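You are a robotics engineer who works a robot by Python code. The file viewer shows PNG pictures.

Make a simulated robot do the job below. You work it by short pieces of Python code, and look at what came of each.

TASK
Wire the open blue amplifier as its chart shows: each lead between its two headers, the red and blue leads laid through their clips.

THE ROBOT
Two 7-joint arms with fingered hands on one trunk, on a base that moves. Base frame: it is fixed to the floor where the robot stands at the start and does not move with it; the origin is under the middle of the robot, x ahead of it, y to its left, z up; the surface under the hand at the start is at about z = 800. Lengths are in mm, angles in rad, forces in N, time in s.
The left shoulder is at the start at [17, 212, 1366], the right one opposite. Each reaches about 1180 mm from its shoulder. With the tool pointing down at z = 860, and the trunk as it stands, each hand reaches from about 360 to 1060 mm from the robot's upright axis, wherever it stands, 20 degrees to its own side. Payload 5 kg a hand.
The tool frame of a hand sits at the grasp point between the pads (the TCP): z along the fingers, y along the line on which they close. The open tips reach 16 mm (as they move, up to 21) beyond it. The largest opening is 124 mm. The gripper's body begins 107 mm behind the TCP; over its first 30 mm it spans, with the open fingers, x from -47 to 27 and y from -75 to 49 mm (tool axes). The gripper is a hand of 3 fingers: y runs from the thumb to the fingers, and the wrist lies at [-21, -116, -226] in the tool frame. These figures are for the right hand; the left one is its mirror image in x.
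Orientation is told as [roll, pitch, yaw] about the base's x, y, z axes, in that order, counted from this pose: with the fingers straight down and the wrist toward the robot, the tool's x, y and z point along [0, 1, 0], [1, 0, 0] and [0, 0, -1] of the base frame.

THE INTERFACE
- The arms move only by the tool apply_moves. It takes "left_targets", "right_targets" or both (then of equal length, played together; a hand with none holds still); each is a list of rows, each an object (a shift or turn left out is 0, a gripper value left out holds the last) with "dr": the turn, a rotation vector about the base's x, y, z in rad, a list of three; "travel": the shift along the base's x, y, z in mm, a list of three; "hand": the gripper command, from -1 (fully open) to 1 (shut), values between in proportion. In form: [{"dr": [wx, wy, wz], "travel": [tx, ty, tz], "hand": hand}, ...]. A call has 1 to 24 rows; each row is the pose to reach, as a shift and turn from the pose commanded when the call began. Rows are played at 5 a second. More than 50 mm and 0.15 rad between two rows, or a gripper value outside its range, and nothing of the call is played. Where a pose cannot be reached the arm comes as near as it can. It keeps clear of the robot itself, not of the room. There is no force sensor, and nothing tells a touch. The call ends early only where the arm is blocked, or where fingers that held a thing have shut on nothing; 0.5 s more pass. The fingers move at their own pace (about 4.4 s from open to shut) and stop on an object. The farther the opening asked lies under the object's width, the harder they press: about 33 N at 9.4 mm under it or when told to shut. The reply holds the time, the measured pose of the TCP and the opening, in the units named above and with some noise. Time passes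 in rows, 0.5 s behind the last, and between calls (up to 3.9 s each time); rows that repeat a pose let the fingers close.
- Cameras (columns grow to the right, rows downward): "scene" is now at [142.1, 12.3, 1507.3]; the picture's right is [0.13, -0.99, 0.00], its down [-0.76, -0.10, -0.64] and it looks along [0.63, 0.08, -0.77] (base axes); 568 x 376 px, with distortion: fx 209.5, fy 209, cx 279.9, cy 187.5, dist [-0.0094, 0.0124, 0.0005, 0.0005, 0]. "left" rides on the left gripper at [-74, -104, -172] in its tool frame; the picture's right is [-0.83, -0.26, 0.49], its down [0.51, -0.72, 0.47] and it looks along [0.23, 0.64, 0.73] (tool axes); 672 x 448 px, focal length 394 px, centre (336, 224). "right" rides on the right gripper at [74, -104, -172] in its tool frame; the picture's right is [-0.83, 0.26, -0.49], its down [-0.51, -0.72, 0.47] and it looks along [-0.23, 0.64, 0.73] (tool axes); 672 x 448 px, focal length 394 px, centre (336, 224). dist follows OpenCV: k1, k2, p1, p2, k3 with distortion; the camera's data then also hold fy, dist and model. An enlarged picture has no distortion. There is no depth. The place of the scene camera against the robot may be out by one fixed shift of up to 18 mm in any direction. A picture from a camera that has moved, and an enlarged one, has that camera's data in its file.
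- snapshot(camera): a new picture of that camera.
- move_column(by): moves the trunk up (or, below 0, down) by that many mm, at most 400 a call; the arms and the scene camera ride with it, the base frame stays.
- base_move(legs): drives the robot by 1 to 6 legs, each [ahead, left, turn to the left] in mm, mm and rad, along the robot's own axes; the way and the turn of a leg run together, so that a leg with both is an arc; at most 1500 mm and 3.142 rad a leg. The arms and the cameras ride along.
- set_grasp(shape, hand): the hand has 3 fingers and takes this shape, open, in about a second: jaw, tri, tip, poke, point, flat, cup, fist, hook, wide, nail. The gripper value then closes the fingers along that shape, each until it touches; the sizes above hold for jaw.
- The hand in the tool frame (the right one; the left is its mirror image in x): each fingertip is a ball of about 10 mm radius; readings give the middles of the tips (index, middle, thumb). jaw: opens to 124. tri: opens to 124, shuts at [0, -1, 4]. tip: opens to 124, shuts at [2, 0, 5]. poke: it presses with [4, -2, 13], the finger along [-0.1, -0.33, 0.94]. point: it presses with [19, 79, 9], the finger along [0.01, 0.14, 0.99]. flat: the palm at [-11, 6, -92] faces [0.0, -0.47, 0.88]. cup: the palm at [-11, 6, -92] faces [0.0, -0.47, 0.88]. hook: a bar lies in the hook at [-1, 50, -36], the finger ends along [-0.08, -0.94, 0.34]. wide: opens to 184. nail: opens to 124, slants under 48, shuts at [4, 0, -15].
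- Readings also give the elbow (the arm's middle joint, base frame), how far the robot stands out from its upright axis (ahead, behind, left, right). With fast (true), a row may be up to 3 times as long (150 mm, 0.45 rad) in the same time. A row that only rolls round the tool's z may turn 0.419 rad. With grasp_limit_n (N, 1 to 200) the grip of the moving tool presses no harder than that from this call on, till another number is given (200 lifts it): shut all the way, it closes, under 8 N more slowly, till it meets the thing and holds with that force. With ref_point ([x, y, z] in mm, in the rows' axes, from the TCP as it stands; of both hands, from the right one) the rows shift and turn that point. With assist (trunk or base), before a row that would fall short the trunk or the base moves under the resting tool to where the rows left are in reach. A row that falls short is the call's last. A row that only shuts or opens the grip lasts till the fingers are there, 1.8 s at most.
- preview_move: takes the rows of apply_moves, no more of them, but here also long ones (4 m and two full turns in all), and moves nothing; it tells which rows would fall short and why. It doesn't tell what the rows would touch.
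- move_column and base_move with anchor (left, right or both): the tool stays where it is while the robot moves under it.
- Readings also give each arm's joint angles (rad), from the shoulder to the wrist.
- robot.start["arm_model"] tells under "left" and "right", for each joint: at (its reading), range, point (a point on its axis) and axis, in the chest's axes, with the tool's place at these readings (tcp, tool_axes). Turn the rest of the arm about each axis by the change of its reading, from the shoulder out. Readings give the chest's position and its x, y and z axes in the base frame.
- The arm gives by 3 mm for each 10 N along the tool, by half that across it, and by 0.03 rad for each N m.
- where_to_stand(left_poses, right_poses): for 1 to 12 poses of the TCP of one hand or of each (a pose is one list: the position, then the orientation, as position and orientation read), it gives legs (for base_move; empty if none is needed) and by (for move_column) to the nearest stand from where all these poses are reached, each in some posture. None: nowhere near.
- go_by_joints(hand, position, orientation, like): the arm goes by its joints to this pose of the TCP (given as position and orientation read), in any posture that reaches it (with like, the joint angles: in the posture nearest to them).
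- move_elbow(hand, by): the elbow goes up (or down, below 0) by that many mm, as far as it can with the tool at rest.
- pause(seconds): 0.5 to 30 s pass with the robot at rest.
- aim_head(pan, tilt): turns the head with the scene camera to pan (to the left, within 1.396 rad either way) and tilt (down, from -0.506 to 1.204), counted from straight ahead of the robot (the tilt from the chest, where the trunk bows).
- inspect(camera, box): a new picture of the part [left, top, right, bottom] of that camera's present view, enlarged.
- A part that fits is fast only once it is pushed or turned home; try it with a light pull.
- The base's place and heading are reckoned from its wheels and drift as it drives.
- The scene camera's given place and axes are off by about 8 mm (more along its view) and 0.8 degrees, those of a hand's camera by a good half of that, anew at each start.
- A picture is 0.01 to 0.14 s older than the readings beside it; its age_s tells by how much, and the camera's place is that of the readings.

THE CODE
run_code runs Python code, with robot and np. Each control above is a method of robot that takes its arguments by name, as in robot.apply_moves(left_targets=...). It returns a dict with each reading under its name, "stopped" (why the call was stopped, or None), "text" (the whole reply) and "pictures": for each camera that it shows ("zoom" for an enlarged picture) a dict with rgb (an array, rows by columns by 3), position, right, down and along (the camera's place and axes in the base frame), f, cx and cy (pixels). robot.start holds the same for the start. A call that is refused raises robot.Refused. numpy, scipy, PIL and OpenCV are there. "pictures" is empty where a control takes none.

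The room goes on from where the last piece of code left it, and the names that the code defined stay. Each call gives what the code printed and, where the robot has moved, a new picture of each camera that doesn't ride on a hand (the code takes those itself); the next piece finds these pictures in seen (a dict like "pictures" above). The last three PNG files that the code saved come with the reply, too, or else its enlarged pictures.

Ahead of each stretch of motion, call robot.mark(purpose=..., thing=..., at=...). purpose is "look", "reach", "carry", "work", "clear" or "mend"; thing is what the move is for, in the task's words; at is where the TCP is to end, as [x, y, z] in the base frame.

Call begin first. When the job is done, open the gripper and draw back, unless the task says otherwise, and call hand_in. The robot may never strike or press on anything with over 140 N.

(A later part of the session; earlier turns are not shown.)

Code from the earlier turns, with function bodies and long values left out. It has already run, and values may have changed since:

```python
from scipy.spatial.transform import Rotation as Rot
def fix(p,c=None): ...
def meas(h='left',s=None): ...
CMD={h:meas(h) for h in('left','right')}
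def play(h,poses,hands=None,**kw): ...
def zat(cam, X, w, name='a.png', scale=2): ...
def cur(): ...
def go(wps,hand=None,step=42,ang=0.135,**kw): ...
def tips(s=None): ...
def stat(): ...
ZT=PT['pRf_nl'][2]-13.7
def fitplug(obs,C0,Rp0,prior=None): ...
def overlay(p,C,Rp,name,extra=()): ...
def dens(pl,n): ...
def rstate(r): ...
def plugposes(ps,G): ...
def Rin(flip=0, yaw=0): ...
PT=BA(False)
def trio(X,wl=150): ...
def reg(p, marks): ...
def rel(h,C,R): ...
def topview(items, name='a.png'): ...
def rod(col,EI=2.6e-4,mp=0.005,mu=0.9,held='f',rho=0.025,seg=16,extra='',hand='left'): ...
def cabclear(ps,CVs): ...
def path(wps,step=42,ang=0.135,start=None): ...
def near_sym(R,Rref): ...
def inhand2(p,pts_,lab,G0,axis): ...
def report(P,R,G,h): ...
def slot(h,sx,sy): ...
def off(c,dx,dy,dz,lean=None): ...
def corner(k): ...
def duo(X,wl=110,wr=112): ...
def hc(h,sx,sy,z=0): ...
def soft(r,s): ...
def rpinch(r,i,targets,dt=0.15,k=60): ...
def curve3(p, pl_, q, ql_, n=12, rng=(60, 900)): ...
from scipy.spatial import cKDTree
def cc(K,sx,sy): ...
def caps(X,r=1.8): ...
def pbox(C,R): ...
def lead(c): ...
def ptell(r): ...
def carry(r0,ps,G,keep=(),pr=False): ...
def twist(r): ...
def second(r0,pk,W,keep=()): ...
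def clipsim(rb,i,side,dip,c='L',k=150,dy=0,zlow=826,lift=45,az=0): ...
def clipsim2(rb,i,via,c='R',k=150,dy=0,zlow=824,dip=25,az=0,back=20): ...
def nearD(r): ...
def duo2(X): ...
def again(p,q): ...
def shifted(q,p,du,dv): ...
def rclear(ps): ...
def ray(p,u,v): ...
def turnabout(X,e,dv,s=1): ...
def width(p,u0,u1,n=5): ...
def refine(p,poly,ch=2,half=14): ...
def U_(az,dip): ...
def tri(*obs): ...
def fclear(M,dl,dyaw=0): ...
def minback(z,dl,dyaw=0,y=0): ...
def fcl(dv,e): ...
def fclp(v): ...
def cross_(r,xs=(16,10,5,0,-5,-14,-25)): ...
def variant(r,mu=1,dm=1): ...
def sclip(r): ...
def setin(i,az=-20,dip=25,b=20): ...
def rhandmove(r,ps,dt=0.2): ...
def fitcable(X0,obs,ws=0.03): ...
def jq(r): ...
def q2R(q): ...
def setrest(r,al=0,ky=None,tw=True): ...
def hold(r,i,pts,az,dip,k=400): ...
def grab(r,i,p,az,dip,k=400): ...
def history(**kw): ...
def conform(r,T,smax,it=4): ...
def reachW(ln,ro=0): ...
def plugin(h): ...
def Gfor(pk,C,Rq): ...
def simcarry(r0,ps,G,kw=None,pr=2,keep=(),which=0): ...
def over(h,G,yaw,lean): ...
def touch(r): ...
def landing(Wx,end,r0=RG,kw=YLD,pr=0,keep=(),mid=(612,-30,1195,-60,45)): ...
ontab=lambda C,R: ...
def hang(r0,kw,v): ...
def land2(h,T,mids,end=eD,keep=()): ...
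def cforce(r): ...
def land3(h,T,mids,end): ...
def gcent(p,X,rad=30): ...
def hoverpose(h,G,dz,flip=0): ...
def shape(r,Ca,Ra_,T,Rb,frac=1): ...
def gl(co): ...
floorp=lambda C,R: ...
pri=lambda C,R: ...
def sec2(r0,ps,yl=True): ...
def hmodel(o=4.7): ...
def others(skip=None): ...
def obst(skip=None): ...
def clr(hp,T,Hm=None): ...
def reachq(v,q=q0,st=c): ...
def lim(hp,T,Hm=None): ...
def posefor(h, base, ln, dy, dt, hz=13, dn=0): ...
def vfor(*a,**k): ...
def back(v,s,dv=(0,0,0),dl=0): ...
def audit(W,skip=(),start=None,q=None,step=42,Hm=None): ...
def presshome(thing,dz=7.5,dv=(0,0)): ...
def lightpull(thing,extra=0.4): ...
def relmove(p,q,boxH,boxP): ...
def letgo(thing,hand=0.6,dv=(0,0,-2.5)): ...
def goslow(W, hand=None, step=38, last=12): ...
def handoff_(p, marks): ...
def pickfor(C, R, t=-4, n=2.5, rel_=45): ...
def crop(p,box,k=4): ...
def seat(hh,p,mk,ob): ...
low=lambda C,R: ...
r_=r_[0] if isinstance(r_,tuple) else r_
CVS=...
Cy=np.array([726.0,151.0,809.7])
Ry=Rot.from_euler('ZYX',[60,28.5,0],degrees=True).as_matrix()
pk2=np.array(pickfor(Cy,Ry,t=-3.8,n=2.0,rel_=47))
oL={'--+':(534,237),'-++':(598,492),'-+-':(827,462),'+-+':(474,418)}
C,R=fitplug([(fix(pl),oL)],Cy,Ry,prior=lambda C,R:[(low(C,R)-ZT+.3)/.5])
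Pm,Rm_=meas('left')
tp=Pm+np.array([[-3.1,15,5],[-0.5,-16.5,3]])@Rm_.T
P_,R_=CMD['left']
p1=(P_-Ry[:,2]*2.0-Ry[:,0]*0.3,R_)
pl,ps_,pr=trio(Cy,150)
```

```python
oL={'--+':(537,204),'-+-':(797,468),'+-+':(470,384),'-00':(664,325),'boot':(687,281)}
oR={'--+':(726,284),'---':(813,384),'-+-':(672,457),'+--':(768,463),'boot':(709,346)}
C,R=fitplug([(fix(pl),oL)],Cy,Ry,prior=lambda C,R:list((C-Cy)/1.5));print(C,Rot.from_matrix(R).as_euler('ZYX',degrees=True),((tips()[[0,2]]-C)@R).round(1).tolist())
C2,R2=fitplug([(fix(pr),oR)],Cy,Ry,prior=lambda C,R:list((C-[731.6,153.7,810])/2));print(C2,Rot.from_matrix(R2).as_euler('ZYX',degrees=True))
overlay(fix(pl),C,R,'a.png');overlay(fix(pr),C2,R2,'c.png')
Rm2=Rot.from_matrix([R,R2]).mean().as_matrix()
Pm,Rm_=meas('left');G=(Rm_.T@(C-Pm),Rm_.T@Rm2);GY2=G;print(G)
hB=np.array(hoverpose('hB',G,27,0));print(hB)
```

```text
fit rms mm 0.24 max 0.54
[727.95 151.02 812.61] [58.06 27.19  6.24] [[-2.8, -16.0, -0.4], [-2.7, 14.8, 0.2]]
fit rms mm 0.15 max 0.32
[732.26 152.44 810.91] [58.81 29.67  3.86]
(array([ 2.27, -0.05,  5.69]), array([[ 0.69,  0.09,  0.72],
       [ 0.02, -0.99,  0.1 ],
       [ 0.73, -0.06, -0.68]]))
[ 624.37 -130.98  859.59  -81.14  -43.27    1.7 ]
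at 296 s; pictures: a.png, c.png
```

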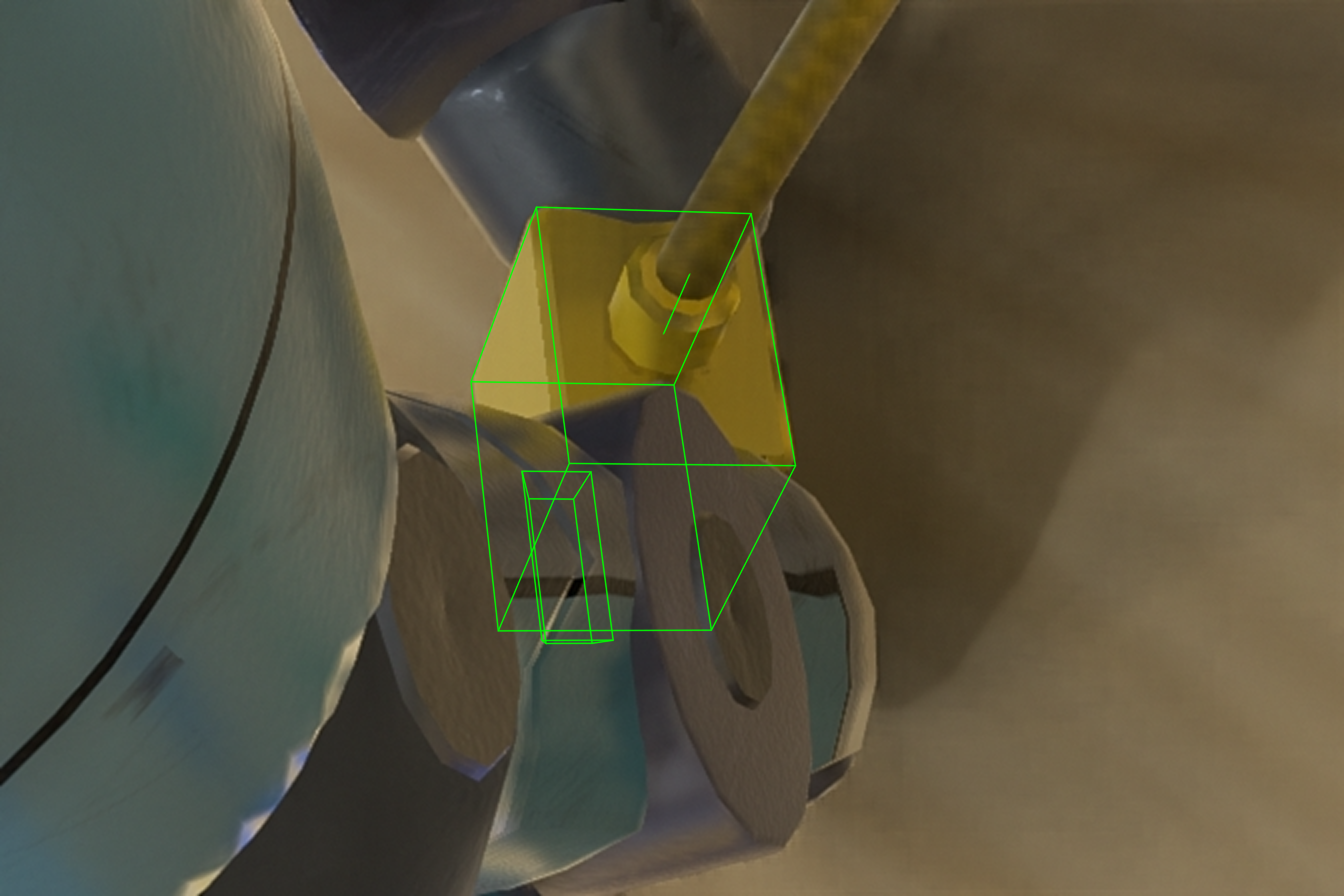

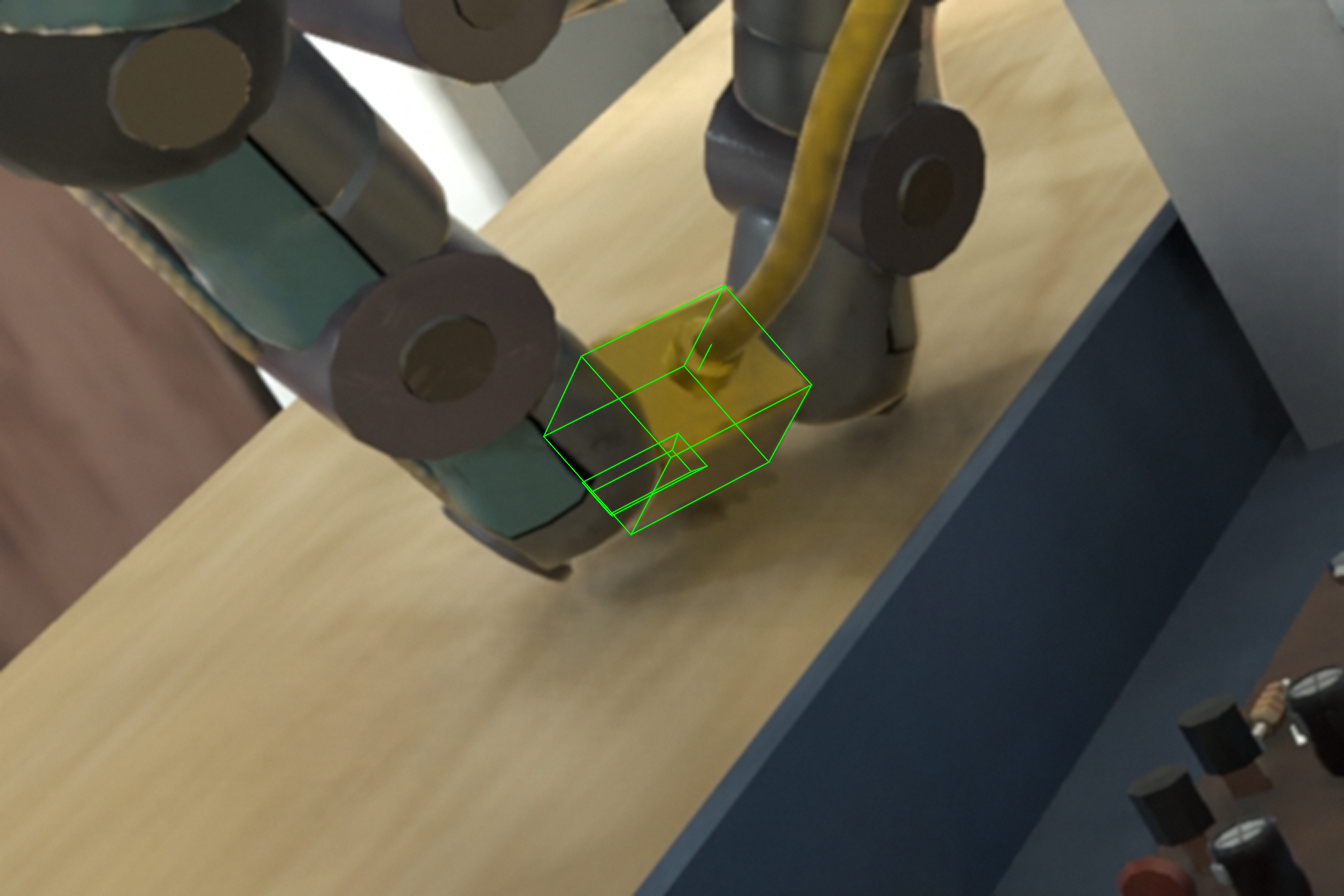

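```python
C=np.array([726.8,150.0,811.4]);G=(Rm_.T@(C-Pm),Rm_.T@Rm2);GY2=G
hB=np.array(hoverpose('hB',G,27,0));hB[3]=-83;hB[5]=1.0;print(hB)
pk=cur()
W=[pk+[-3,-2,30,0,-2,0],np.array([695,95,905,-52,0,0.]),np.array([655,0,925,-71,-22,0.]),np.array([632,-105,900,-82,-40,0.]),hB+[1,2,16,0,0,0],hB]
audit(W,step=32,Hm=hmodel(0))
r0=variant(r_,0.9)
ps=path(W,step=32)
# bring the model's free plug to the real one first
r1,F,cf=sec2(r0,[meas('left')]*2+ps);print(F,cf);Xs=rstate(r1)[0];print(Xs.round().tolist())
print([int(cKDTree(dens(c,300)).query(dens(Xs,200))[0].min()) for c in CVS])
Cs=np.array([p[0] for p in plugposes(ps,G)]);print(np.linalg.norm(Cs-PT['hTONE']-[0,0,10],axis=1).round())
print([int(cKDTree(dens(c,300)).query(dens(Cs,200))[0].min()) for c in CVS])
```

```text
[ 626.17 -131.21  858.87  -83.    -43.27    1.  ]
red 32.2 at 56 / 57 [70, 76, 81, 82, 79, 75, 69, 63, 56, 48, 41, 37, 36, 38, 44, 51, 59, 65, 67, 62, 56, 51, 44, 38, 35, 35, 36, 36, 32]
blue 48.9 at 56 / 57 [260, 266, 273, 283, 296, 308, 303, 295, 286, 275, 264, 251, 238, 225, 211, 197, 183, 169, 156, 142, 128, 115, 102, 89, 76, 65, 56, 51, 49]
green 11.0 at 56 / 57 [246, 250, 256, 265, 276, 276, 272, 264, 255, 244, 232, 220, 207, 194, 181, 167, 153, 139, 125, 111, 97, 84, 70, 56, 43, 31, 20, 14, 11]
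parts 9.0 at 56 / 57 [105, 110, 113, 115, 115, 112, 108, 104, 98, 92, 88, 84, 82, 82, 83, 86, 82, 76, 70, 66, 63, 60, 55, 50, 46, 40, 33, 19, 9]
boxes 9.0 at 0 / 57 [9, 23, 36, 47, 48, 45, 41, 36, 33, 31, 32, 36, 39, 42, 44, 45, 47, 51, 56, 63, 71, 72, 65, 61, 56, 50, 43, 36, 31]
right hand 173 rows 14
2 [708 123 885 -40   8   0] [ 0.93  0.66 -1.15  1.98  0.55 -1.15  0.45] [ 403  579 1087] err 0.0 [(43, 'sinkL', 1), (58, 'wallL', 0)]
5 [684  72 914 -58  -6   0] [ 1.02  0.64 -1.15  1.89  1.06 -1.03  0.1 ] [ 431  571 1110] err 0.0 [(35, 'sinkL', 0), (71, 'wallL', 0)]
8 [653  -8 925 -72 -24   0] [ 1.06  0.47 -1.15  1.67  1.49 -1.13 -0.18] [ 471  499 1098] err 0.0 [(50, 'sinkL', 5), (95, 'wallL', 5)]
11 [634 -96 904 -81 -39   0] [ 1.06  0.23 -1.16  1.34  1.72 -1.28 -0.36] [ 497  386 1079] err 0.0 [(58, 'trafo', 12), (82, 'floor', 5)]
13 [ 626 -131  859  -83  -43    1] [ 1.04  0.11 -1.18  1.14  1.76 -1.31 -0.45] [ 495  330 1067] err 0.0 [(31, 'trafo', 12), (37, 'floor', 5)]
[(0, 164), (0, 164), (0, 164), (0, 163), (0, 163), (0, 163), (0, 163), (0, 163), (0, 162), (0, 162), (0, 162), (0, 163), (0, 139), (0, 110), (0, 84), (0, 75)] [0, None]
[[562.0, -14.0, 853.0], [561.0, -15.0, 869.0], [564.0, -17.0, 885.0], [565.0, -21.0, 901.0], [568.0, -25.0, 916.0], [574.0, -28.0, 930.0], [582.0, -32.0, 944.0], [590.0, -41.0, 954.0], [598.0, -53.0, 961.0], [606.0, -67.0, 964.0], [613.0, -81.0, 962.0], [620.0, -93.0, 955.0], [625.0, -103.0, 944.0], [627.0, -113.0, 931.0], [628.0, -120.0, 917.0], [627.0, -126.0, 902.0], [626.0, -130.0, 886.0], [626.0, -131.0, 870.0]]
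[59, 75, 44]
[227. 217. 207. 196. 183. 167. 150. 135. 123. 118. 118. 125. 134. 134.]
[53, 75, 43]
at 296 s; pictures: none, as the robot has not moved
```

```python
robot.mark(purpose='carry',thing='plug of the yellow lead to header B',at=[float(v) for v in hB[:3]])
go(W,step=32)
h='hB';X=PT[h]+[0,0,14]
pl,ps_,pr=trio(X,170)
```

```text
t 299.3 None cmd [ 626.17 -131.21  858.87  -83.    -43.27    1.  ] meas [ 628.7  -131.49  863.13  -83.    -43.54    0.95] w 10.2 tips [[-2.6, 14.7, 4.6], [13.2, -3.3, -70.5], [-0.7, -15.3, 3.0]] q [1.042, 0.106, -1.173, 1.136, 1.756, -1.318, -0.445] elb [496.3, 328.2, 1065.1]
at 299 s; pictures: scene, a.png, b.png, c.png
```

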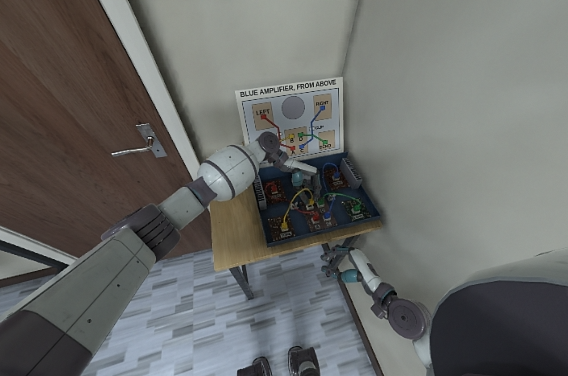

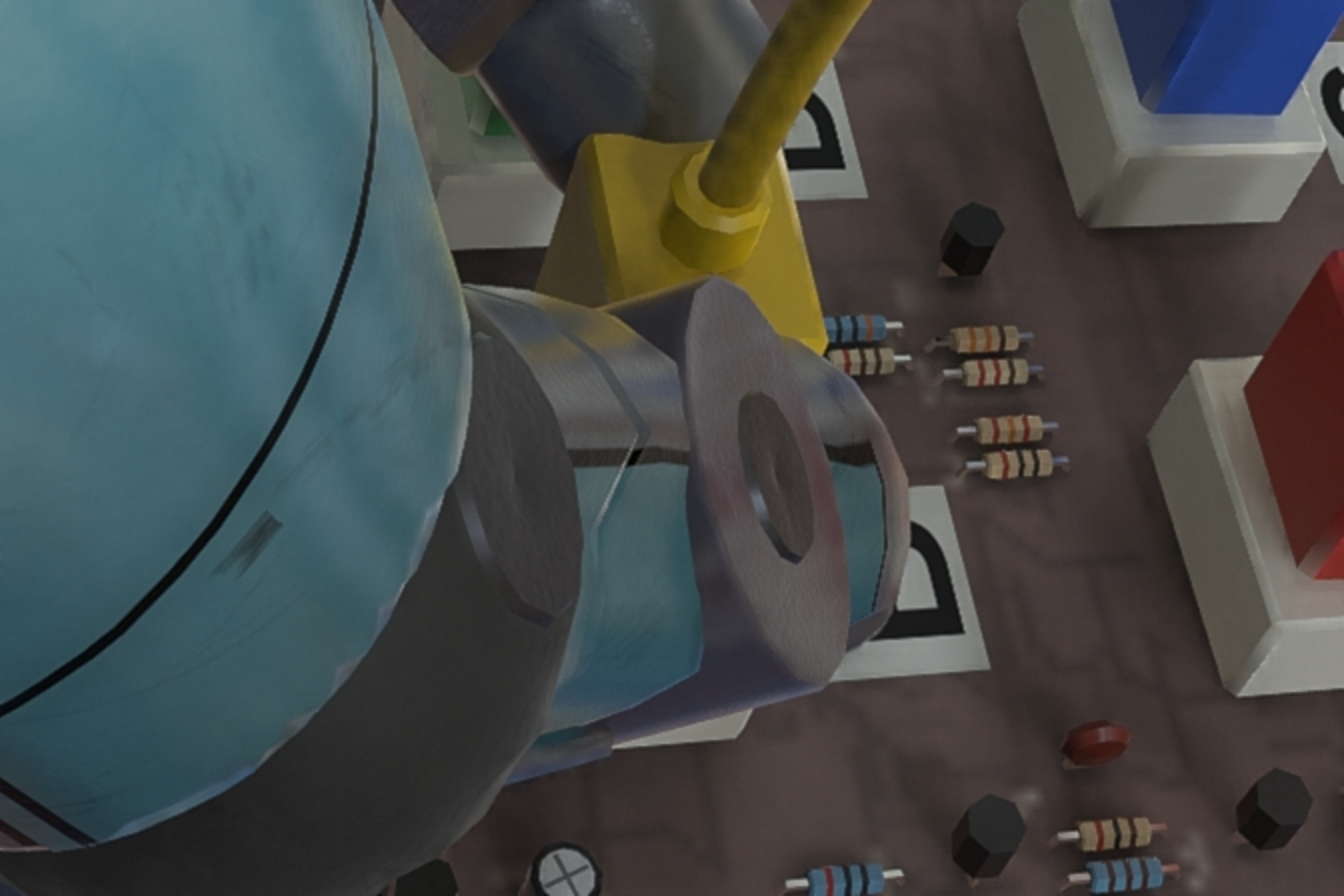

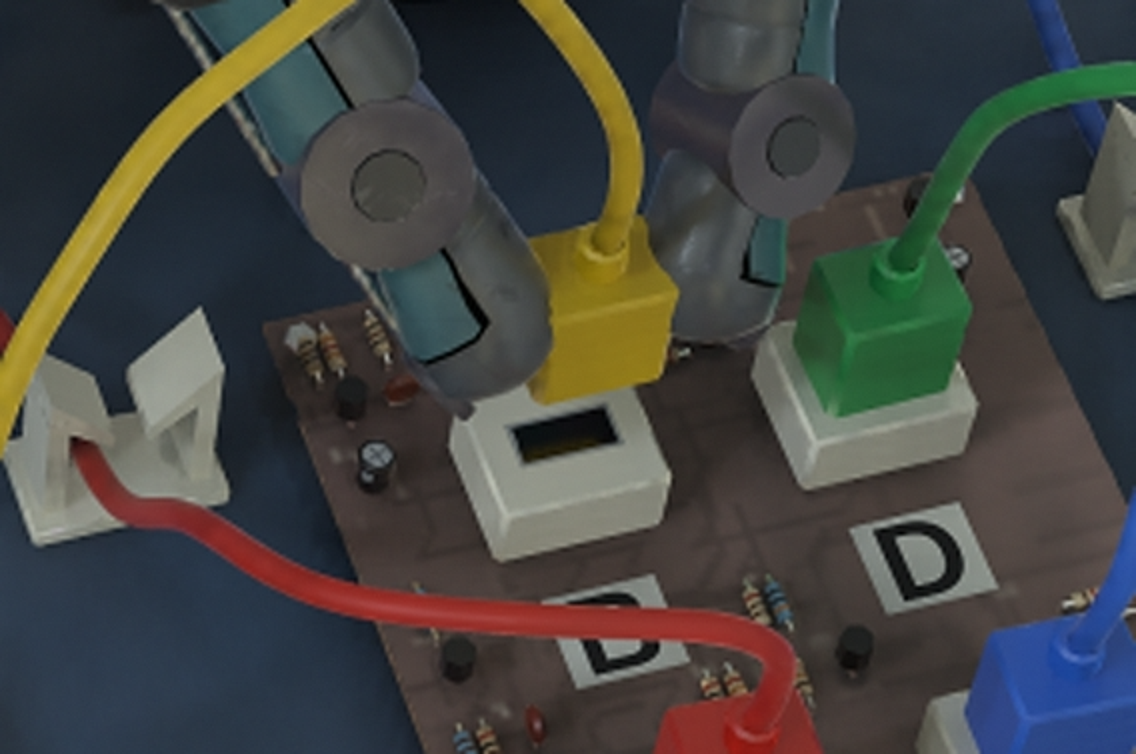

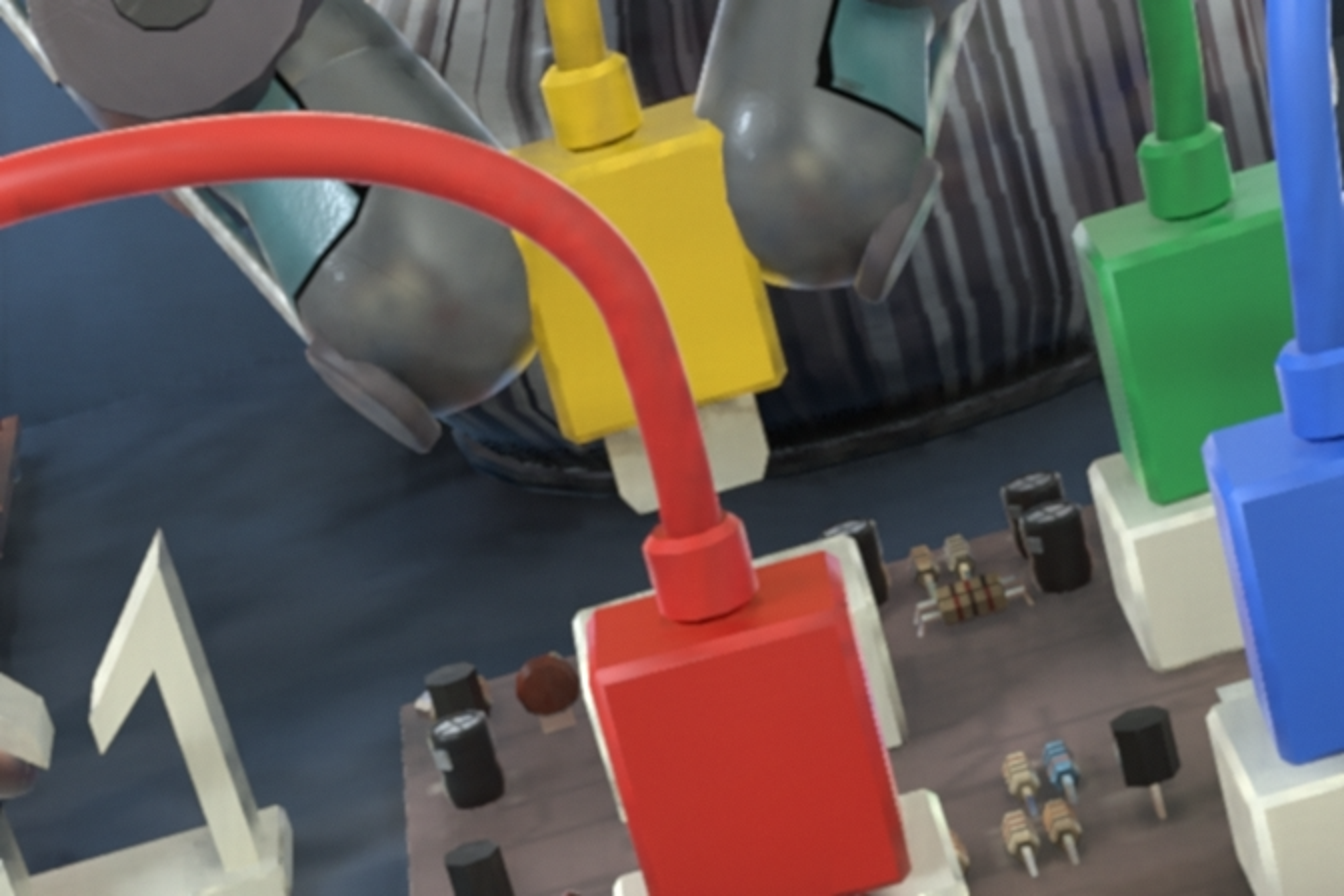

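```python
qs=reg(ps_,[(slot(h,1,1),(505,426)),(slot(h,1,-1),(606,404)),(slot(h,-1,-1),(626,443)),(slot(h,-1,1),(524,467)),(hc(h,-1,1),(503,521)),(hc(h,-1,-1),(673,480))])
qr=reg(pr,[(hc(h,1,1),(571,612)),(hc(h,1,-1),(853,533))])
oS={'--+':(646,211),'---':(680,289),'+--':(663,379),'++-':(540,408),'boot':(607,243)}
oR={'+--':(786,386),'++-':(572,448),'t+-':(638,515),'t--':(762,480),'boot':(583,66)}
C,R=fitplug([(qs,oS),(qr,oR)],PT[h]+[0,0,28],Rin(0));tip,e=rel(h,C,R)
print('tips in plug',((tips()[[0,2]]-C)@R).round(1).tolist())
oL={'--+':(590,132),'-+-':(831,346),'boot':(728,186),'-00':(709,229)}
C3,R3=fitplug([(fix(pl),oL)],C,R,prior=lambda C_,R_:list((C_-C)/1.5));rel(h,C3,R3)
overlay(qs,C,R,'b.png',[slot(h,a,b) for a in(-1,1) for b in(-1,1)]);overlay(qr,C,R,'c.png',[slot(h,a,b) for a in(-1,1) for b in(-1,1)])
```

```text
scene reg [ 0.27 -0.27  0.17  0.64  0.6  -0.19] res [ 0.49  1.07  0.38  0.52 -1.14  1.01 -0.75  0.67  1.77 -2.36 -0.66 -0.99]
right reg [-0.25 -0.24  0.42  0.18 -0.26 -0.32] res [ 2.16  0.14 -2.21 -0.21]
fit rms mm 0.23 max 0.62
tongue tip from slot [ 1.9  -0.89  8.71] centre [ 2.19 -1.14 26.7 ] turn xyz [0.78 0.89 1.58]
tips in plug [[-8.0, -14.4, 0.0], [-7.8, 15.6, 0.9]]
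fit rms mm 0.16 max 0.42
tongue tip from slot [ 0.05 -2.68  9.51] centre [ 0.52 -2.08 27.49] turn xyz [-1.9   1.53  0.56]
at 299 s; pictures: b.png, c.png
```

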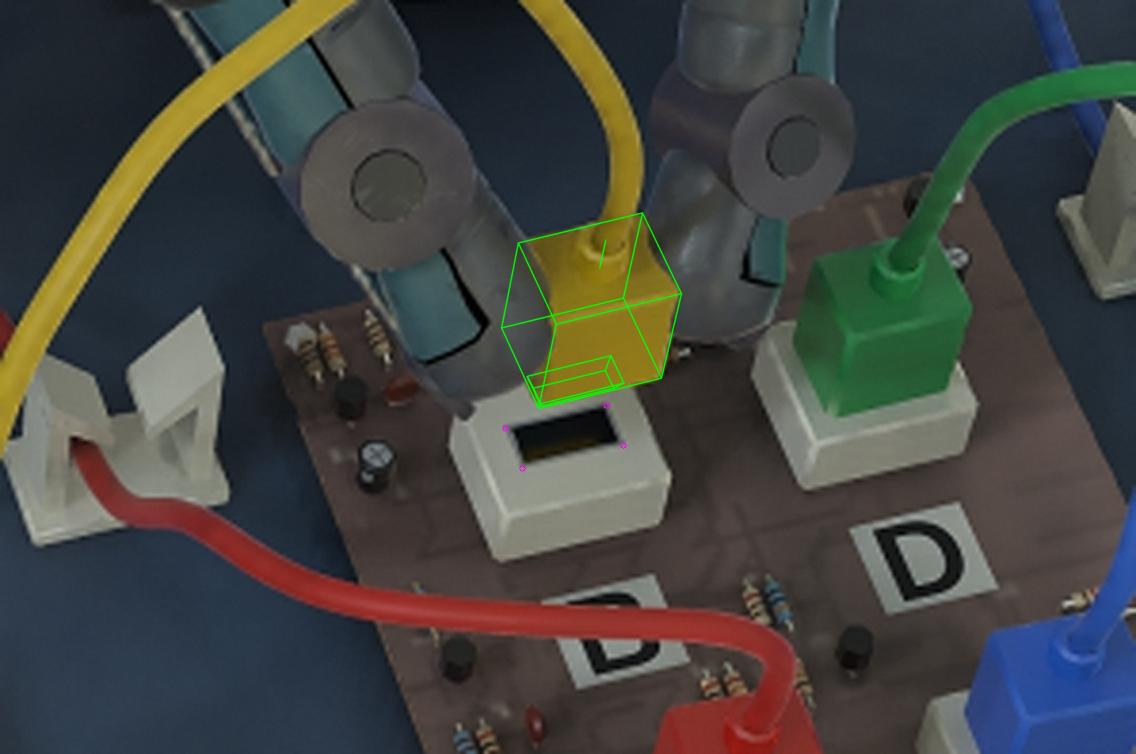

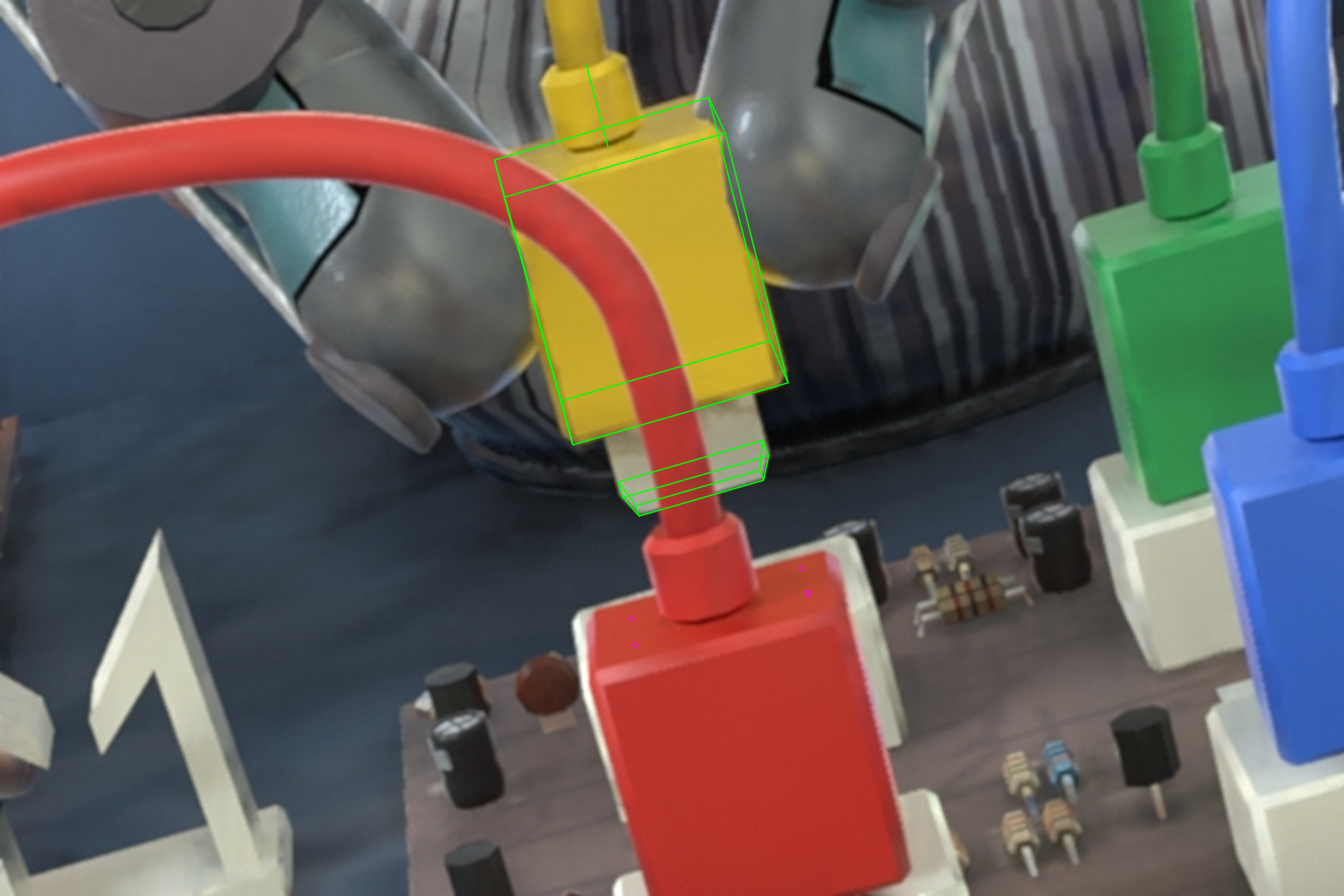

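```python
Xt=C+R@[18,0,0];ec=-np.array([0.3,0.6,1.5])
pp=[turnabout(Xt,ec,[-1.8,0.9,-4.5]),turnabout(Xt,ec,[-1.8,0.9,-9.0]),turnabout(Xt,ec,[-1.8,0.9,-13.5])]
robot.mark(purpose='carry',thing='plug of the yellow lead into header B',at=[float(v) for v in pp[-1][0]])
play('left',pp,[None]*3);stat()
ps2,pr2=duo2(X)
relmove(pr,pr2,(400,640,620,890),[(530,40,700,160)]);relmove(ps_,ps2,(750,420,1000,620),[(460,470,680,570)])
```

```text
t 300.4 None cmd [ 624.14 -130.21  845.35  -84.82  -42.7     0.53] meas [ 624.61 -130.11  850.99  -84.71  -43.03    0.55] w 11.5 tips [[-2.8, 15.4, 5.2], [13.2, -3.3, -70.5], [-3.3, -16.6, 4.0]] q [1.035, 0.094, -1.175, 1.108, 1.754, -1.33, -0.489] elb [494.7, 324.5, 1066.7]
header moved [  0 -12] plug against it [array([ 9, 17])]
header moved [ 0 -2] plug against it [array([0, 1])]
at 301 s; pictures: scene, b.png, c.png
```

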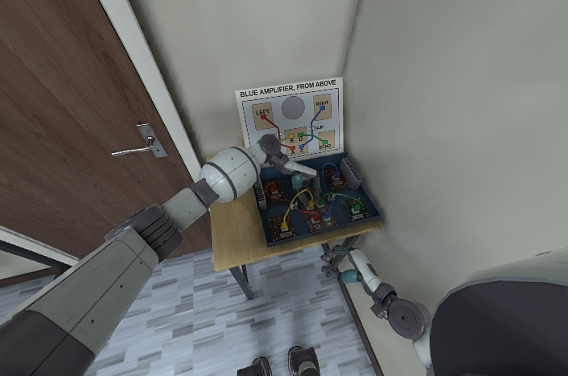

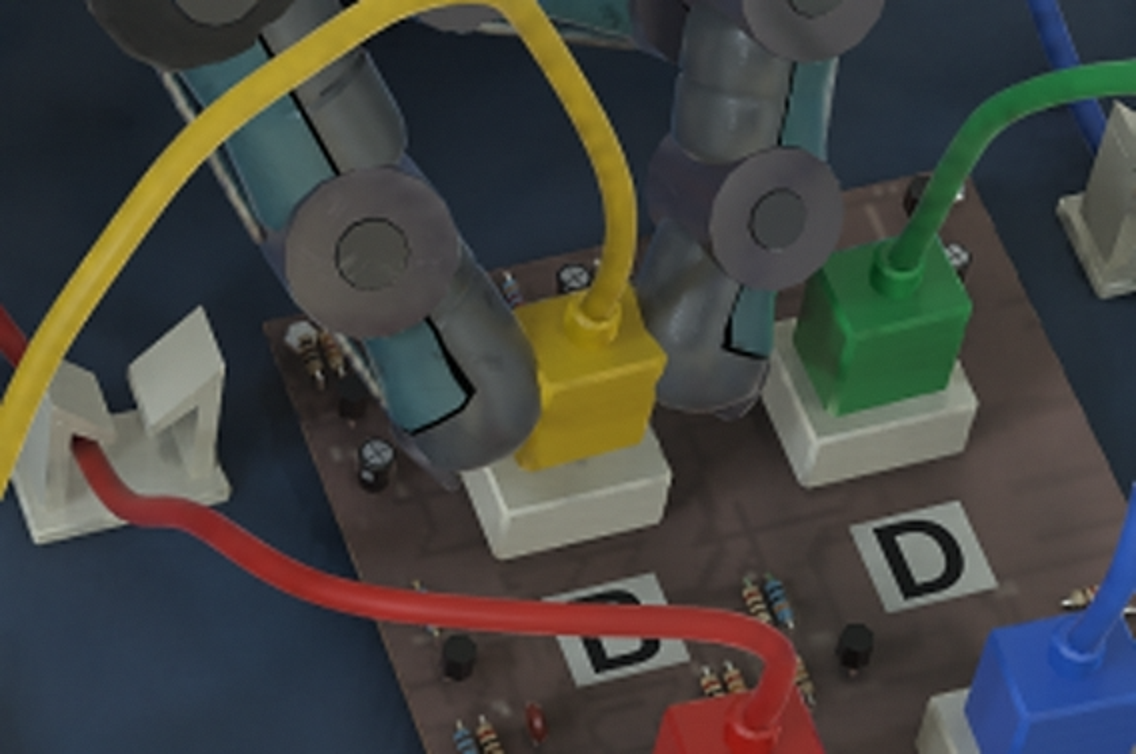

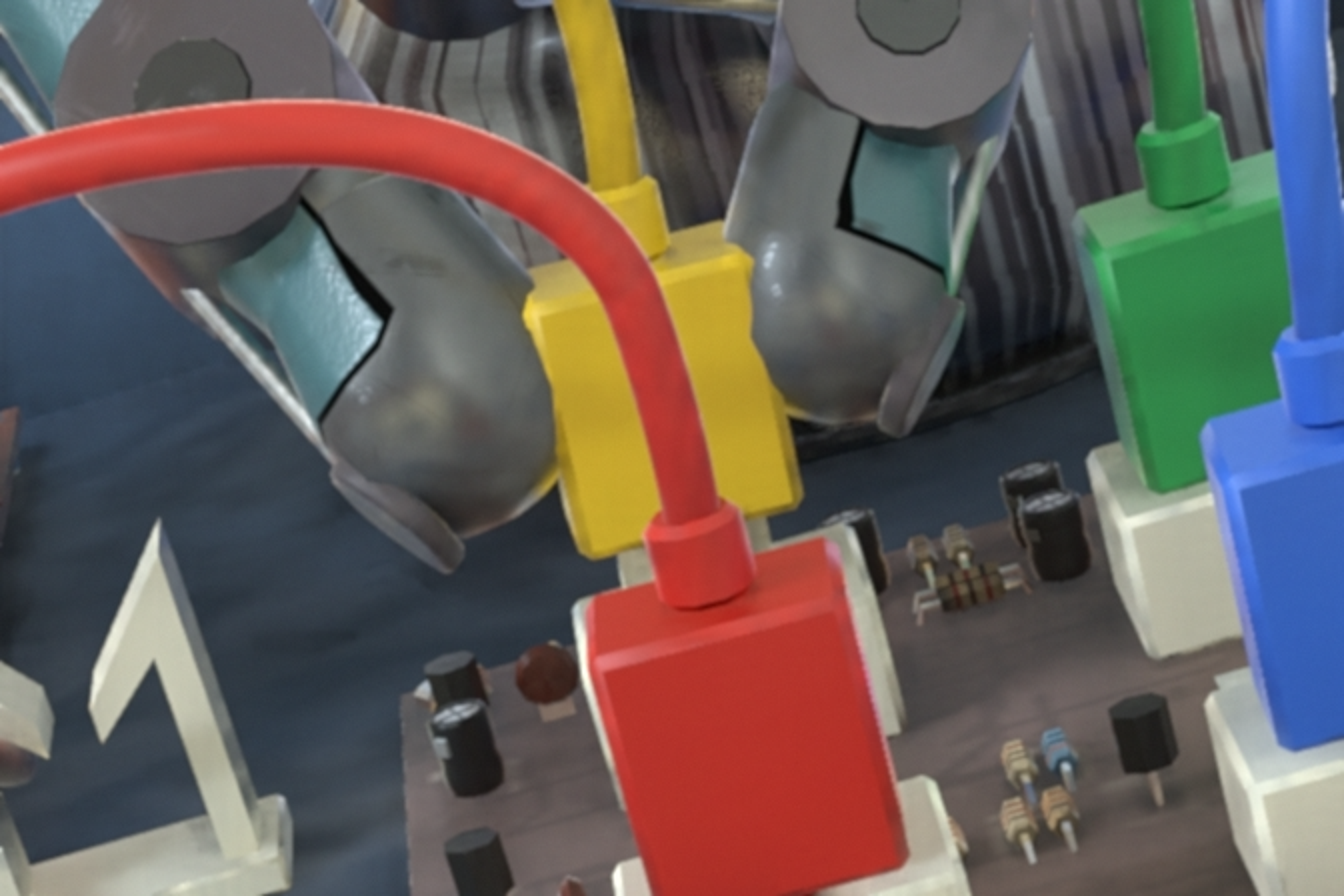

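```python
qs2=shifted(qs,ps2,0,-1.5);qr2=shifted(qr,pr2,0,-12)
oS={'---':(669,357),'+--':(647,440),'++-':(527,473),'boot':(597,311)}
oR={'+--':(803,505),'++-':(587,563),'-+-':(520,310),'---':(747,254),'boot':(617,188)}
C,R=fitplug([(qs2,oS),(qr2,oR)],PT[h]+[0,0,15],Rin(0));tip,e=rel(h,C,R)
overlay(qs2,C,R,'b.png',[slot(h,a,b) for a in(-1,1) for b in(-1,1)]);overlay(qr2,C,R,'c.png',[slot(h,a,b) for a in(-1,1) for b in(-1,1)])
```

```text
fit rms mm 0.37 max 0.88
tongue tip from slot [-2.    1.56 -0.28] centre [-1.81  0.67 17.7 ] turn xyz [2.85 0.53 3.82]
at 301 s; pictures: b.png, c.png
```

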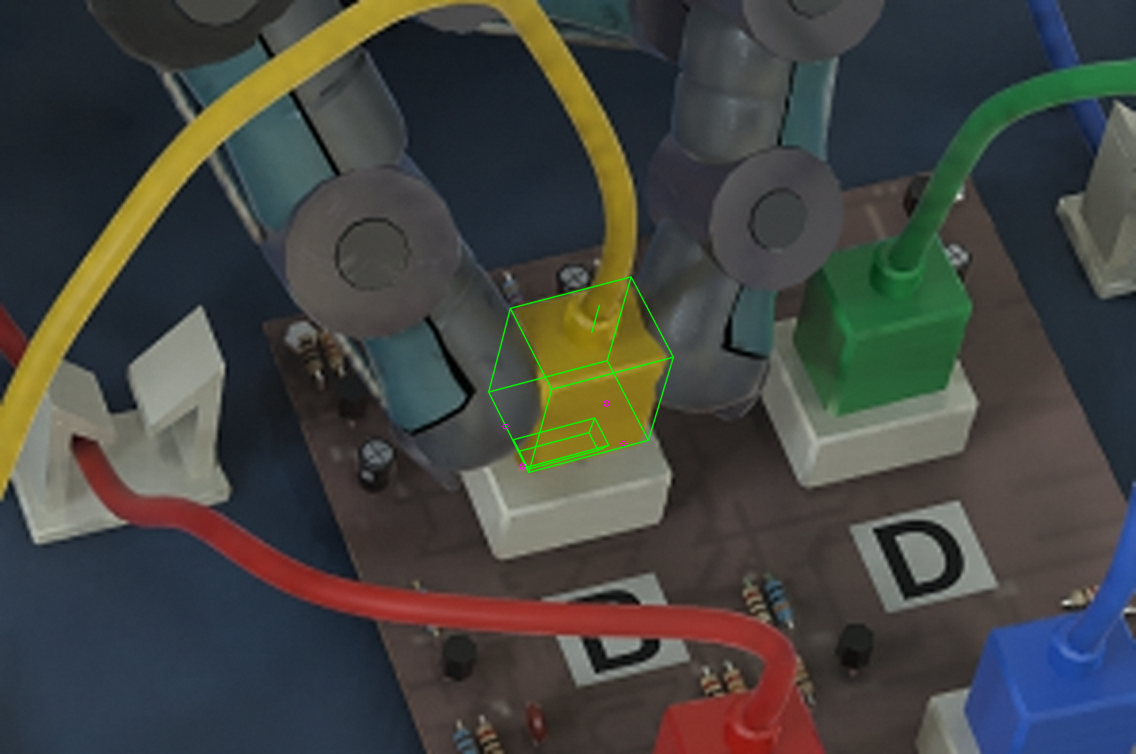

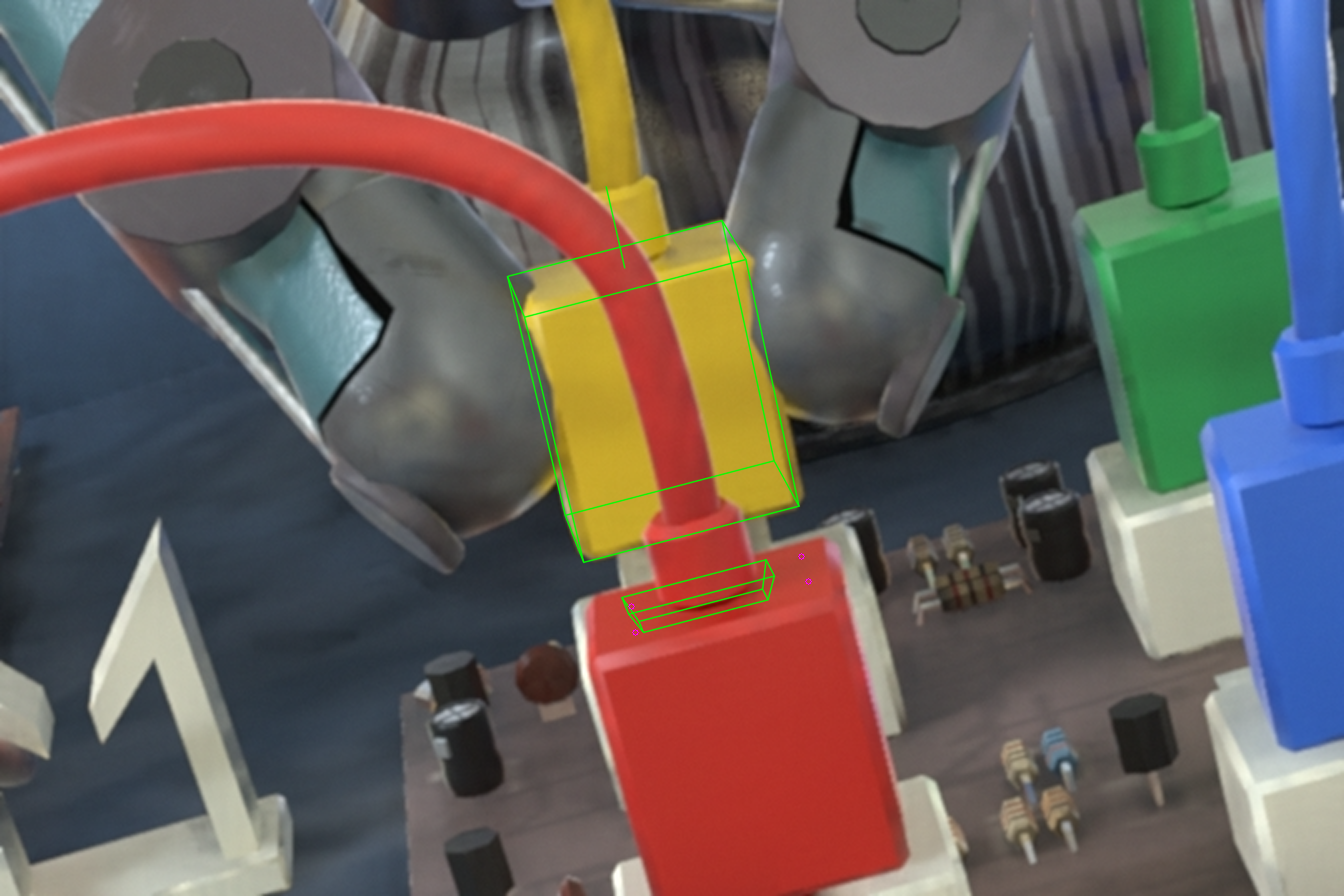

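```python
Xt=C+R@[18,0,0];ec=-np.array([1.8,0.3,2.3])
pp=[turnabout(Xt,ec,[0.3,-0.2,3.5],.4),turnabout(Xt,ec,[1.7,-1.2,4.0])]
play('left',pp,[None]*2);stat()
ps3,pr3=duo2(X)
relmove(pr,pr3,(400,640,620,890),[(1130,120,1240,230)]);relmove(ps_,ps3,(750,420,1000,620),[(460,490,680,570)])
```

```text
t 301.7 None cmd [ 625.74 -130.87  849.37  -88.78  -42.44   -1.93] meas [ 626.12 -130.23  852.07  -88.59  -42.73   -1.79] w 9.2 tips [[-2.4, 16.0, 6.2], [12.4, -3.2, -72.1], [-1.9, -15.7, 3.2]] q [1.037, 0.082, -1.166, 1.084, 1.768, -1.354, -0.55] elb [494.7, 316.7, 1064.4]
header moved [-1 -2] plug against it [array([0, 0])]
header moved [0 0] plug against it [array([-1,  0])]
at 302 s; pictures: scene, b.png, c.png
```

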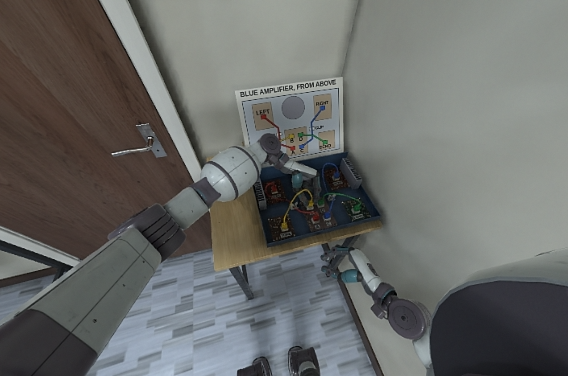

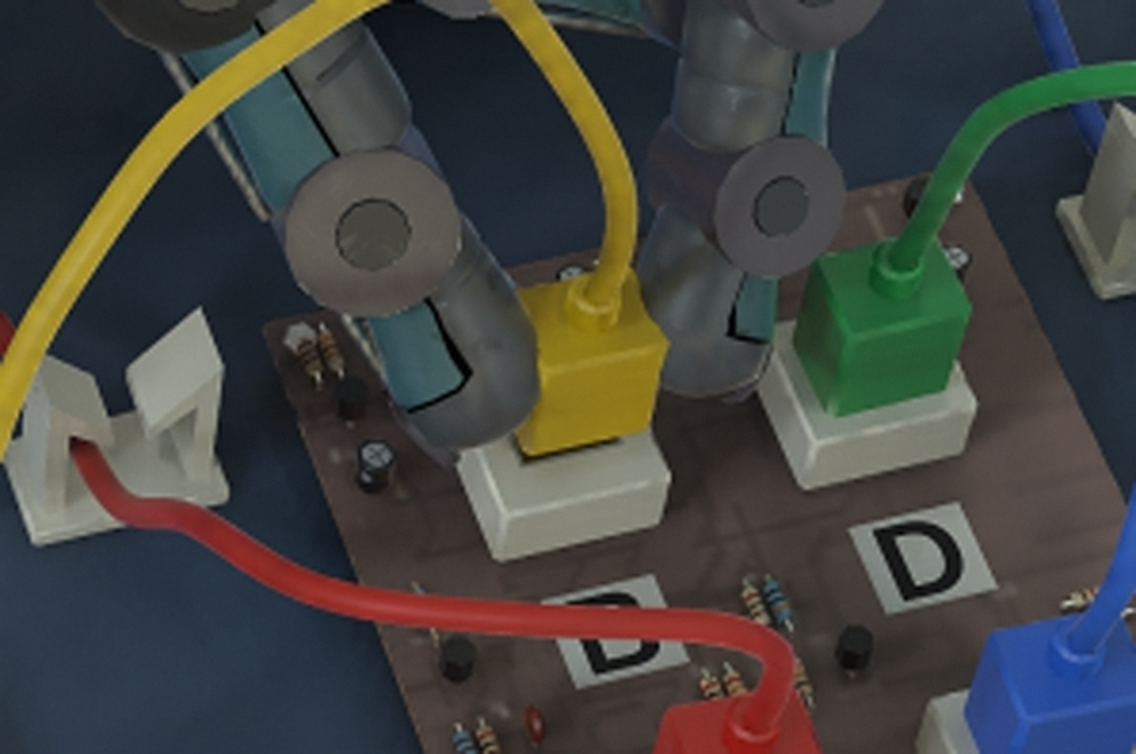

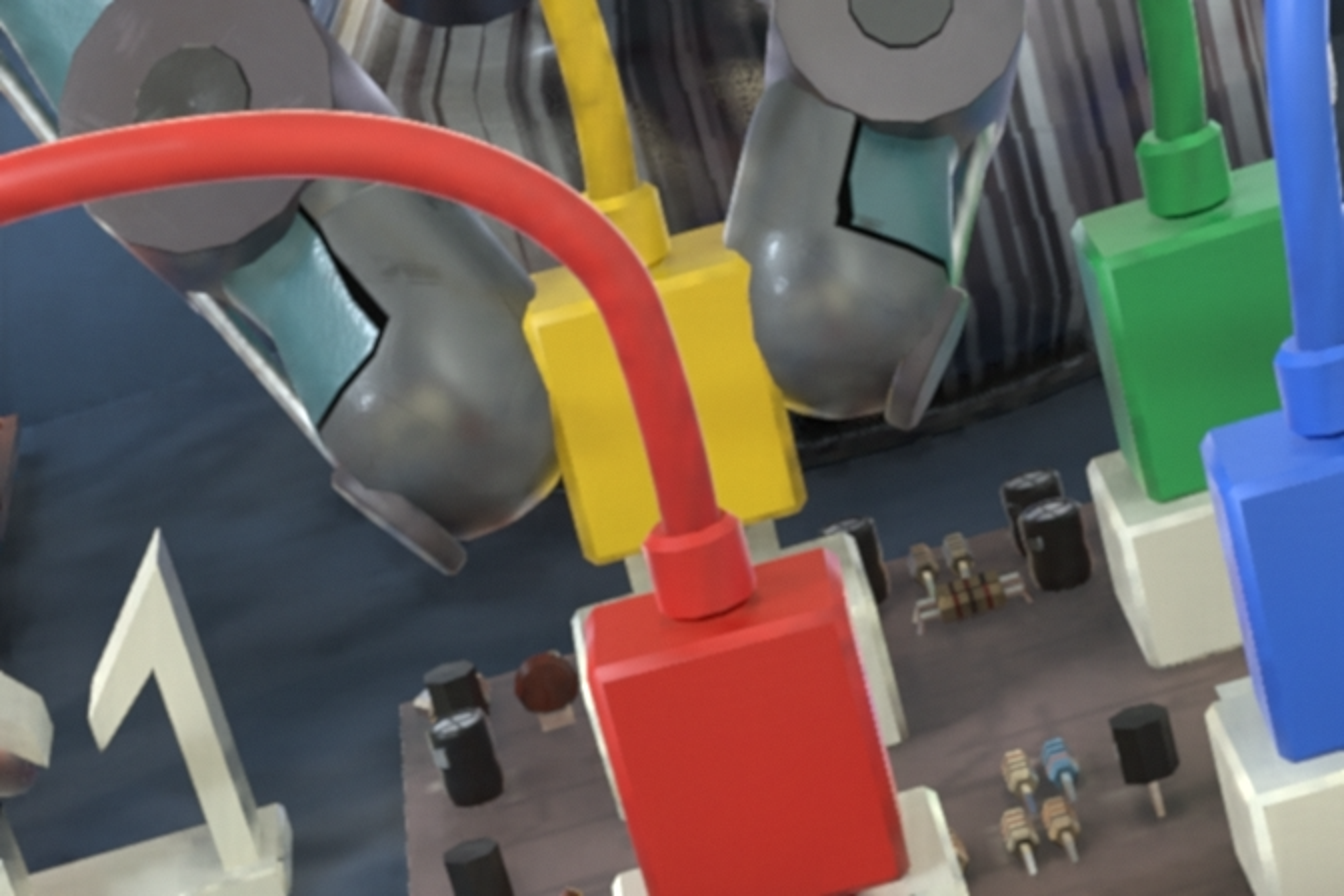

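```python
qs3=shifted(qs,ps3,-0.5,0);qr3=shifted(qr,pr3,-1,-2)
oS={'---':(671,345),'+--':(650,428),'++-':(527,458),'boot':(597,298)}
oR={'+--':(808,510),'++-':(594,569),'-+-':(520,315),'---':(746,256),'boot':(617,194)}
C,R=fitplug([(qs3,oS),(qr3,oR)],PT[h]+[0,0,15],Rin(0));tip,e=rel(h,C,R)
```

```text
fit rms mm 0.32 max 0.62
tongue tip from slot [ 0.07  0.21 -0.47] centre [ 0.29 -0.22 17.52] turn xyz [1.4  0.68 1.24]
at 302 s; pictures: none, as the robot has not moved
```

```python
presshome('plug of the yellow lead in B',dz=9.5,dv=(0.3,0))
ps4,pr4=duo2(X)
relmove(pr,pr4,(400,640,620,890),[(1130,120,1240,230)]);relmove(ps_,ps4,(750,420,1000,620),[(460,490,680,570)])
```

```text
t 303.0 None cmd [ 626.04 -130.87  839.87  -88.78  -42.44   -1.93] meas [ 625.62 -131.25  844.17  -88.69  -42.61   -2.02] w 10.9 tips [[-1.6, 14.8, 4.9], [13.4, -3.6, -71.1], [-1.9, -15.7, 3.2]] q [1.031, 0.073, -1.164, 1.063, 1.768, -1.356, -0.565] elb [492.5, 315.4, 1064.2]
header moved [ -2 -13] plug against it [array([0, 0])]
header moved [-1 -1] plug against it [array([0, 0])]
at 303 s; pictures: scene, b.png, c.png
```

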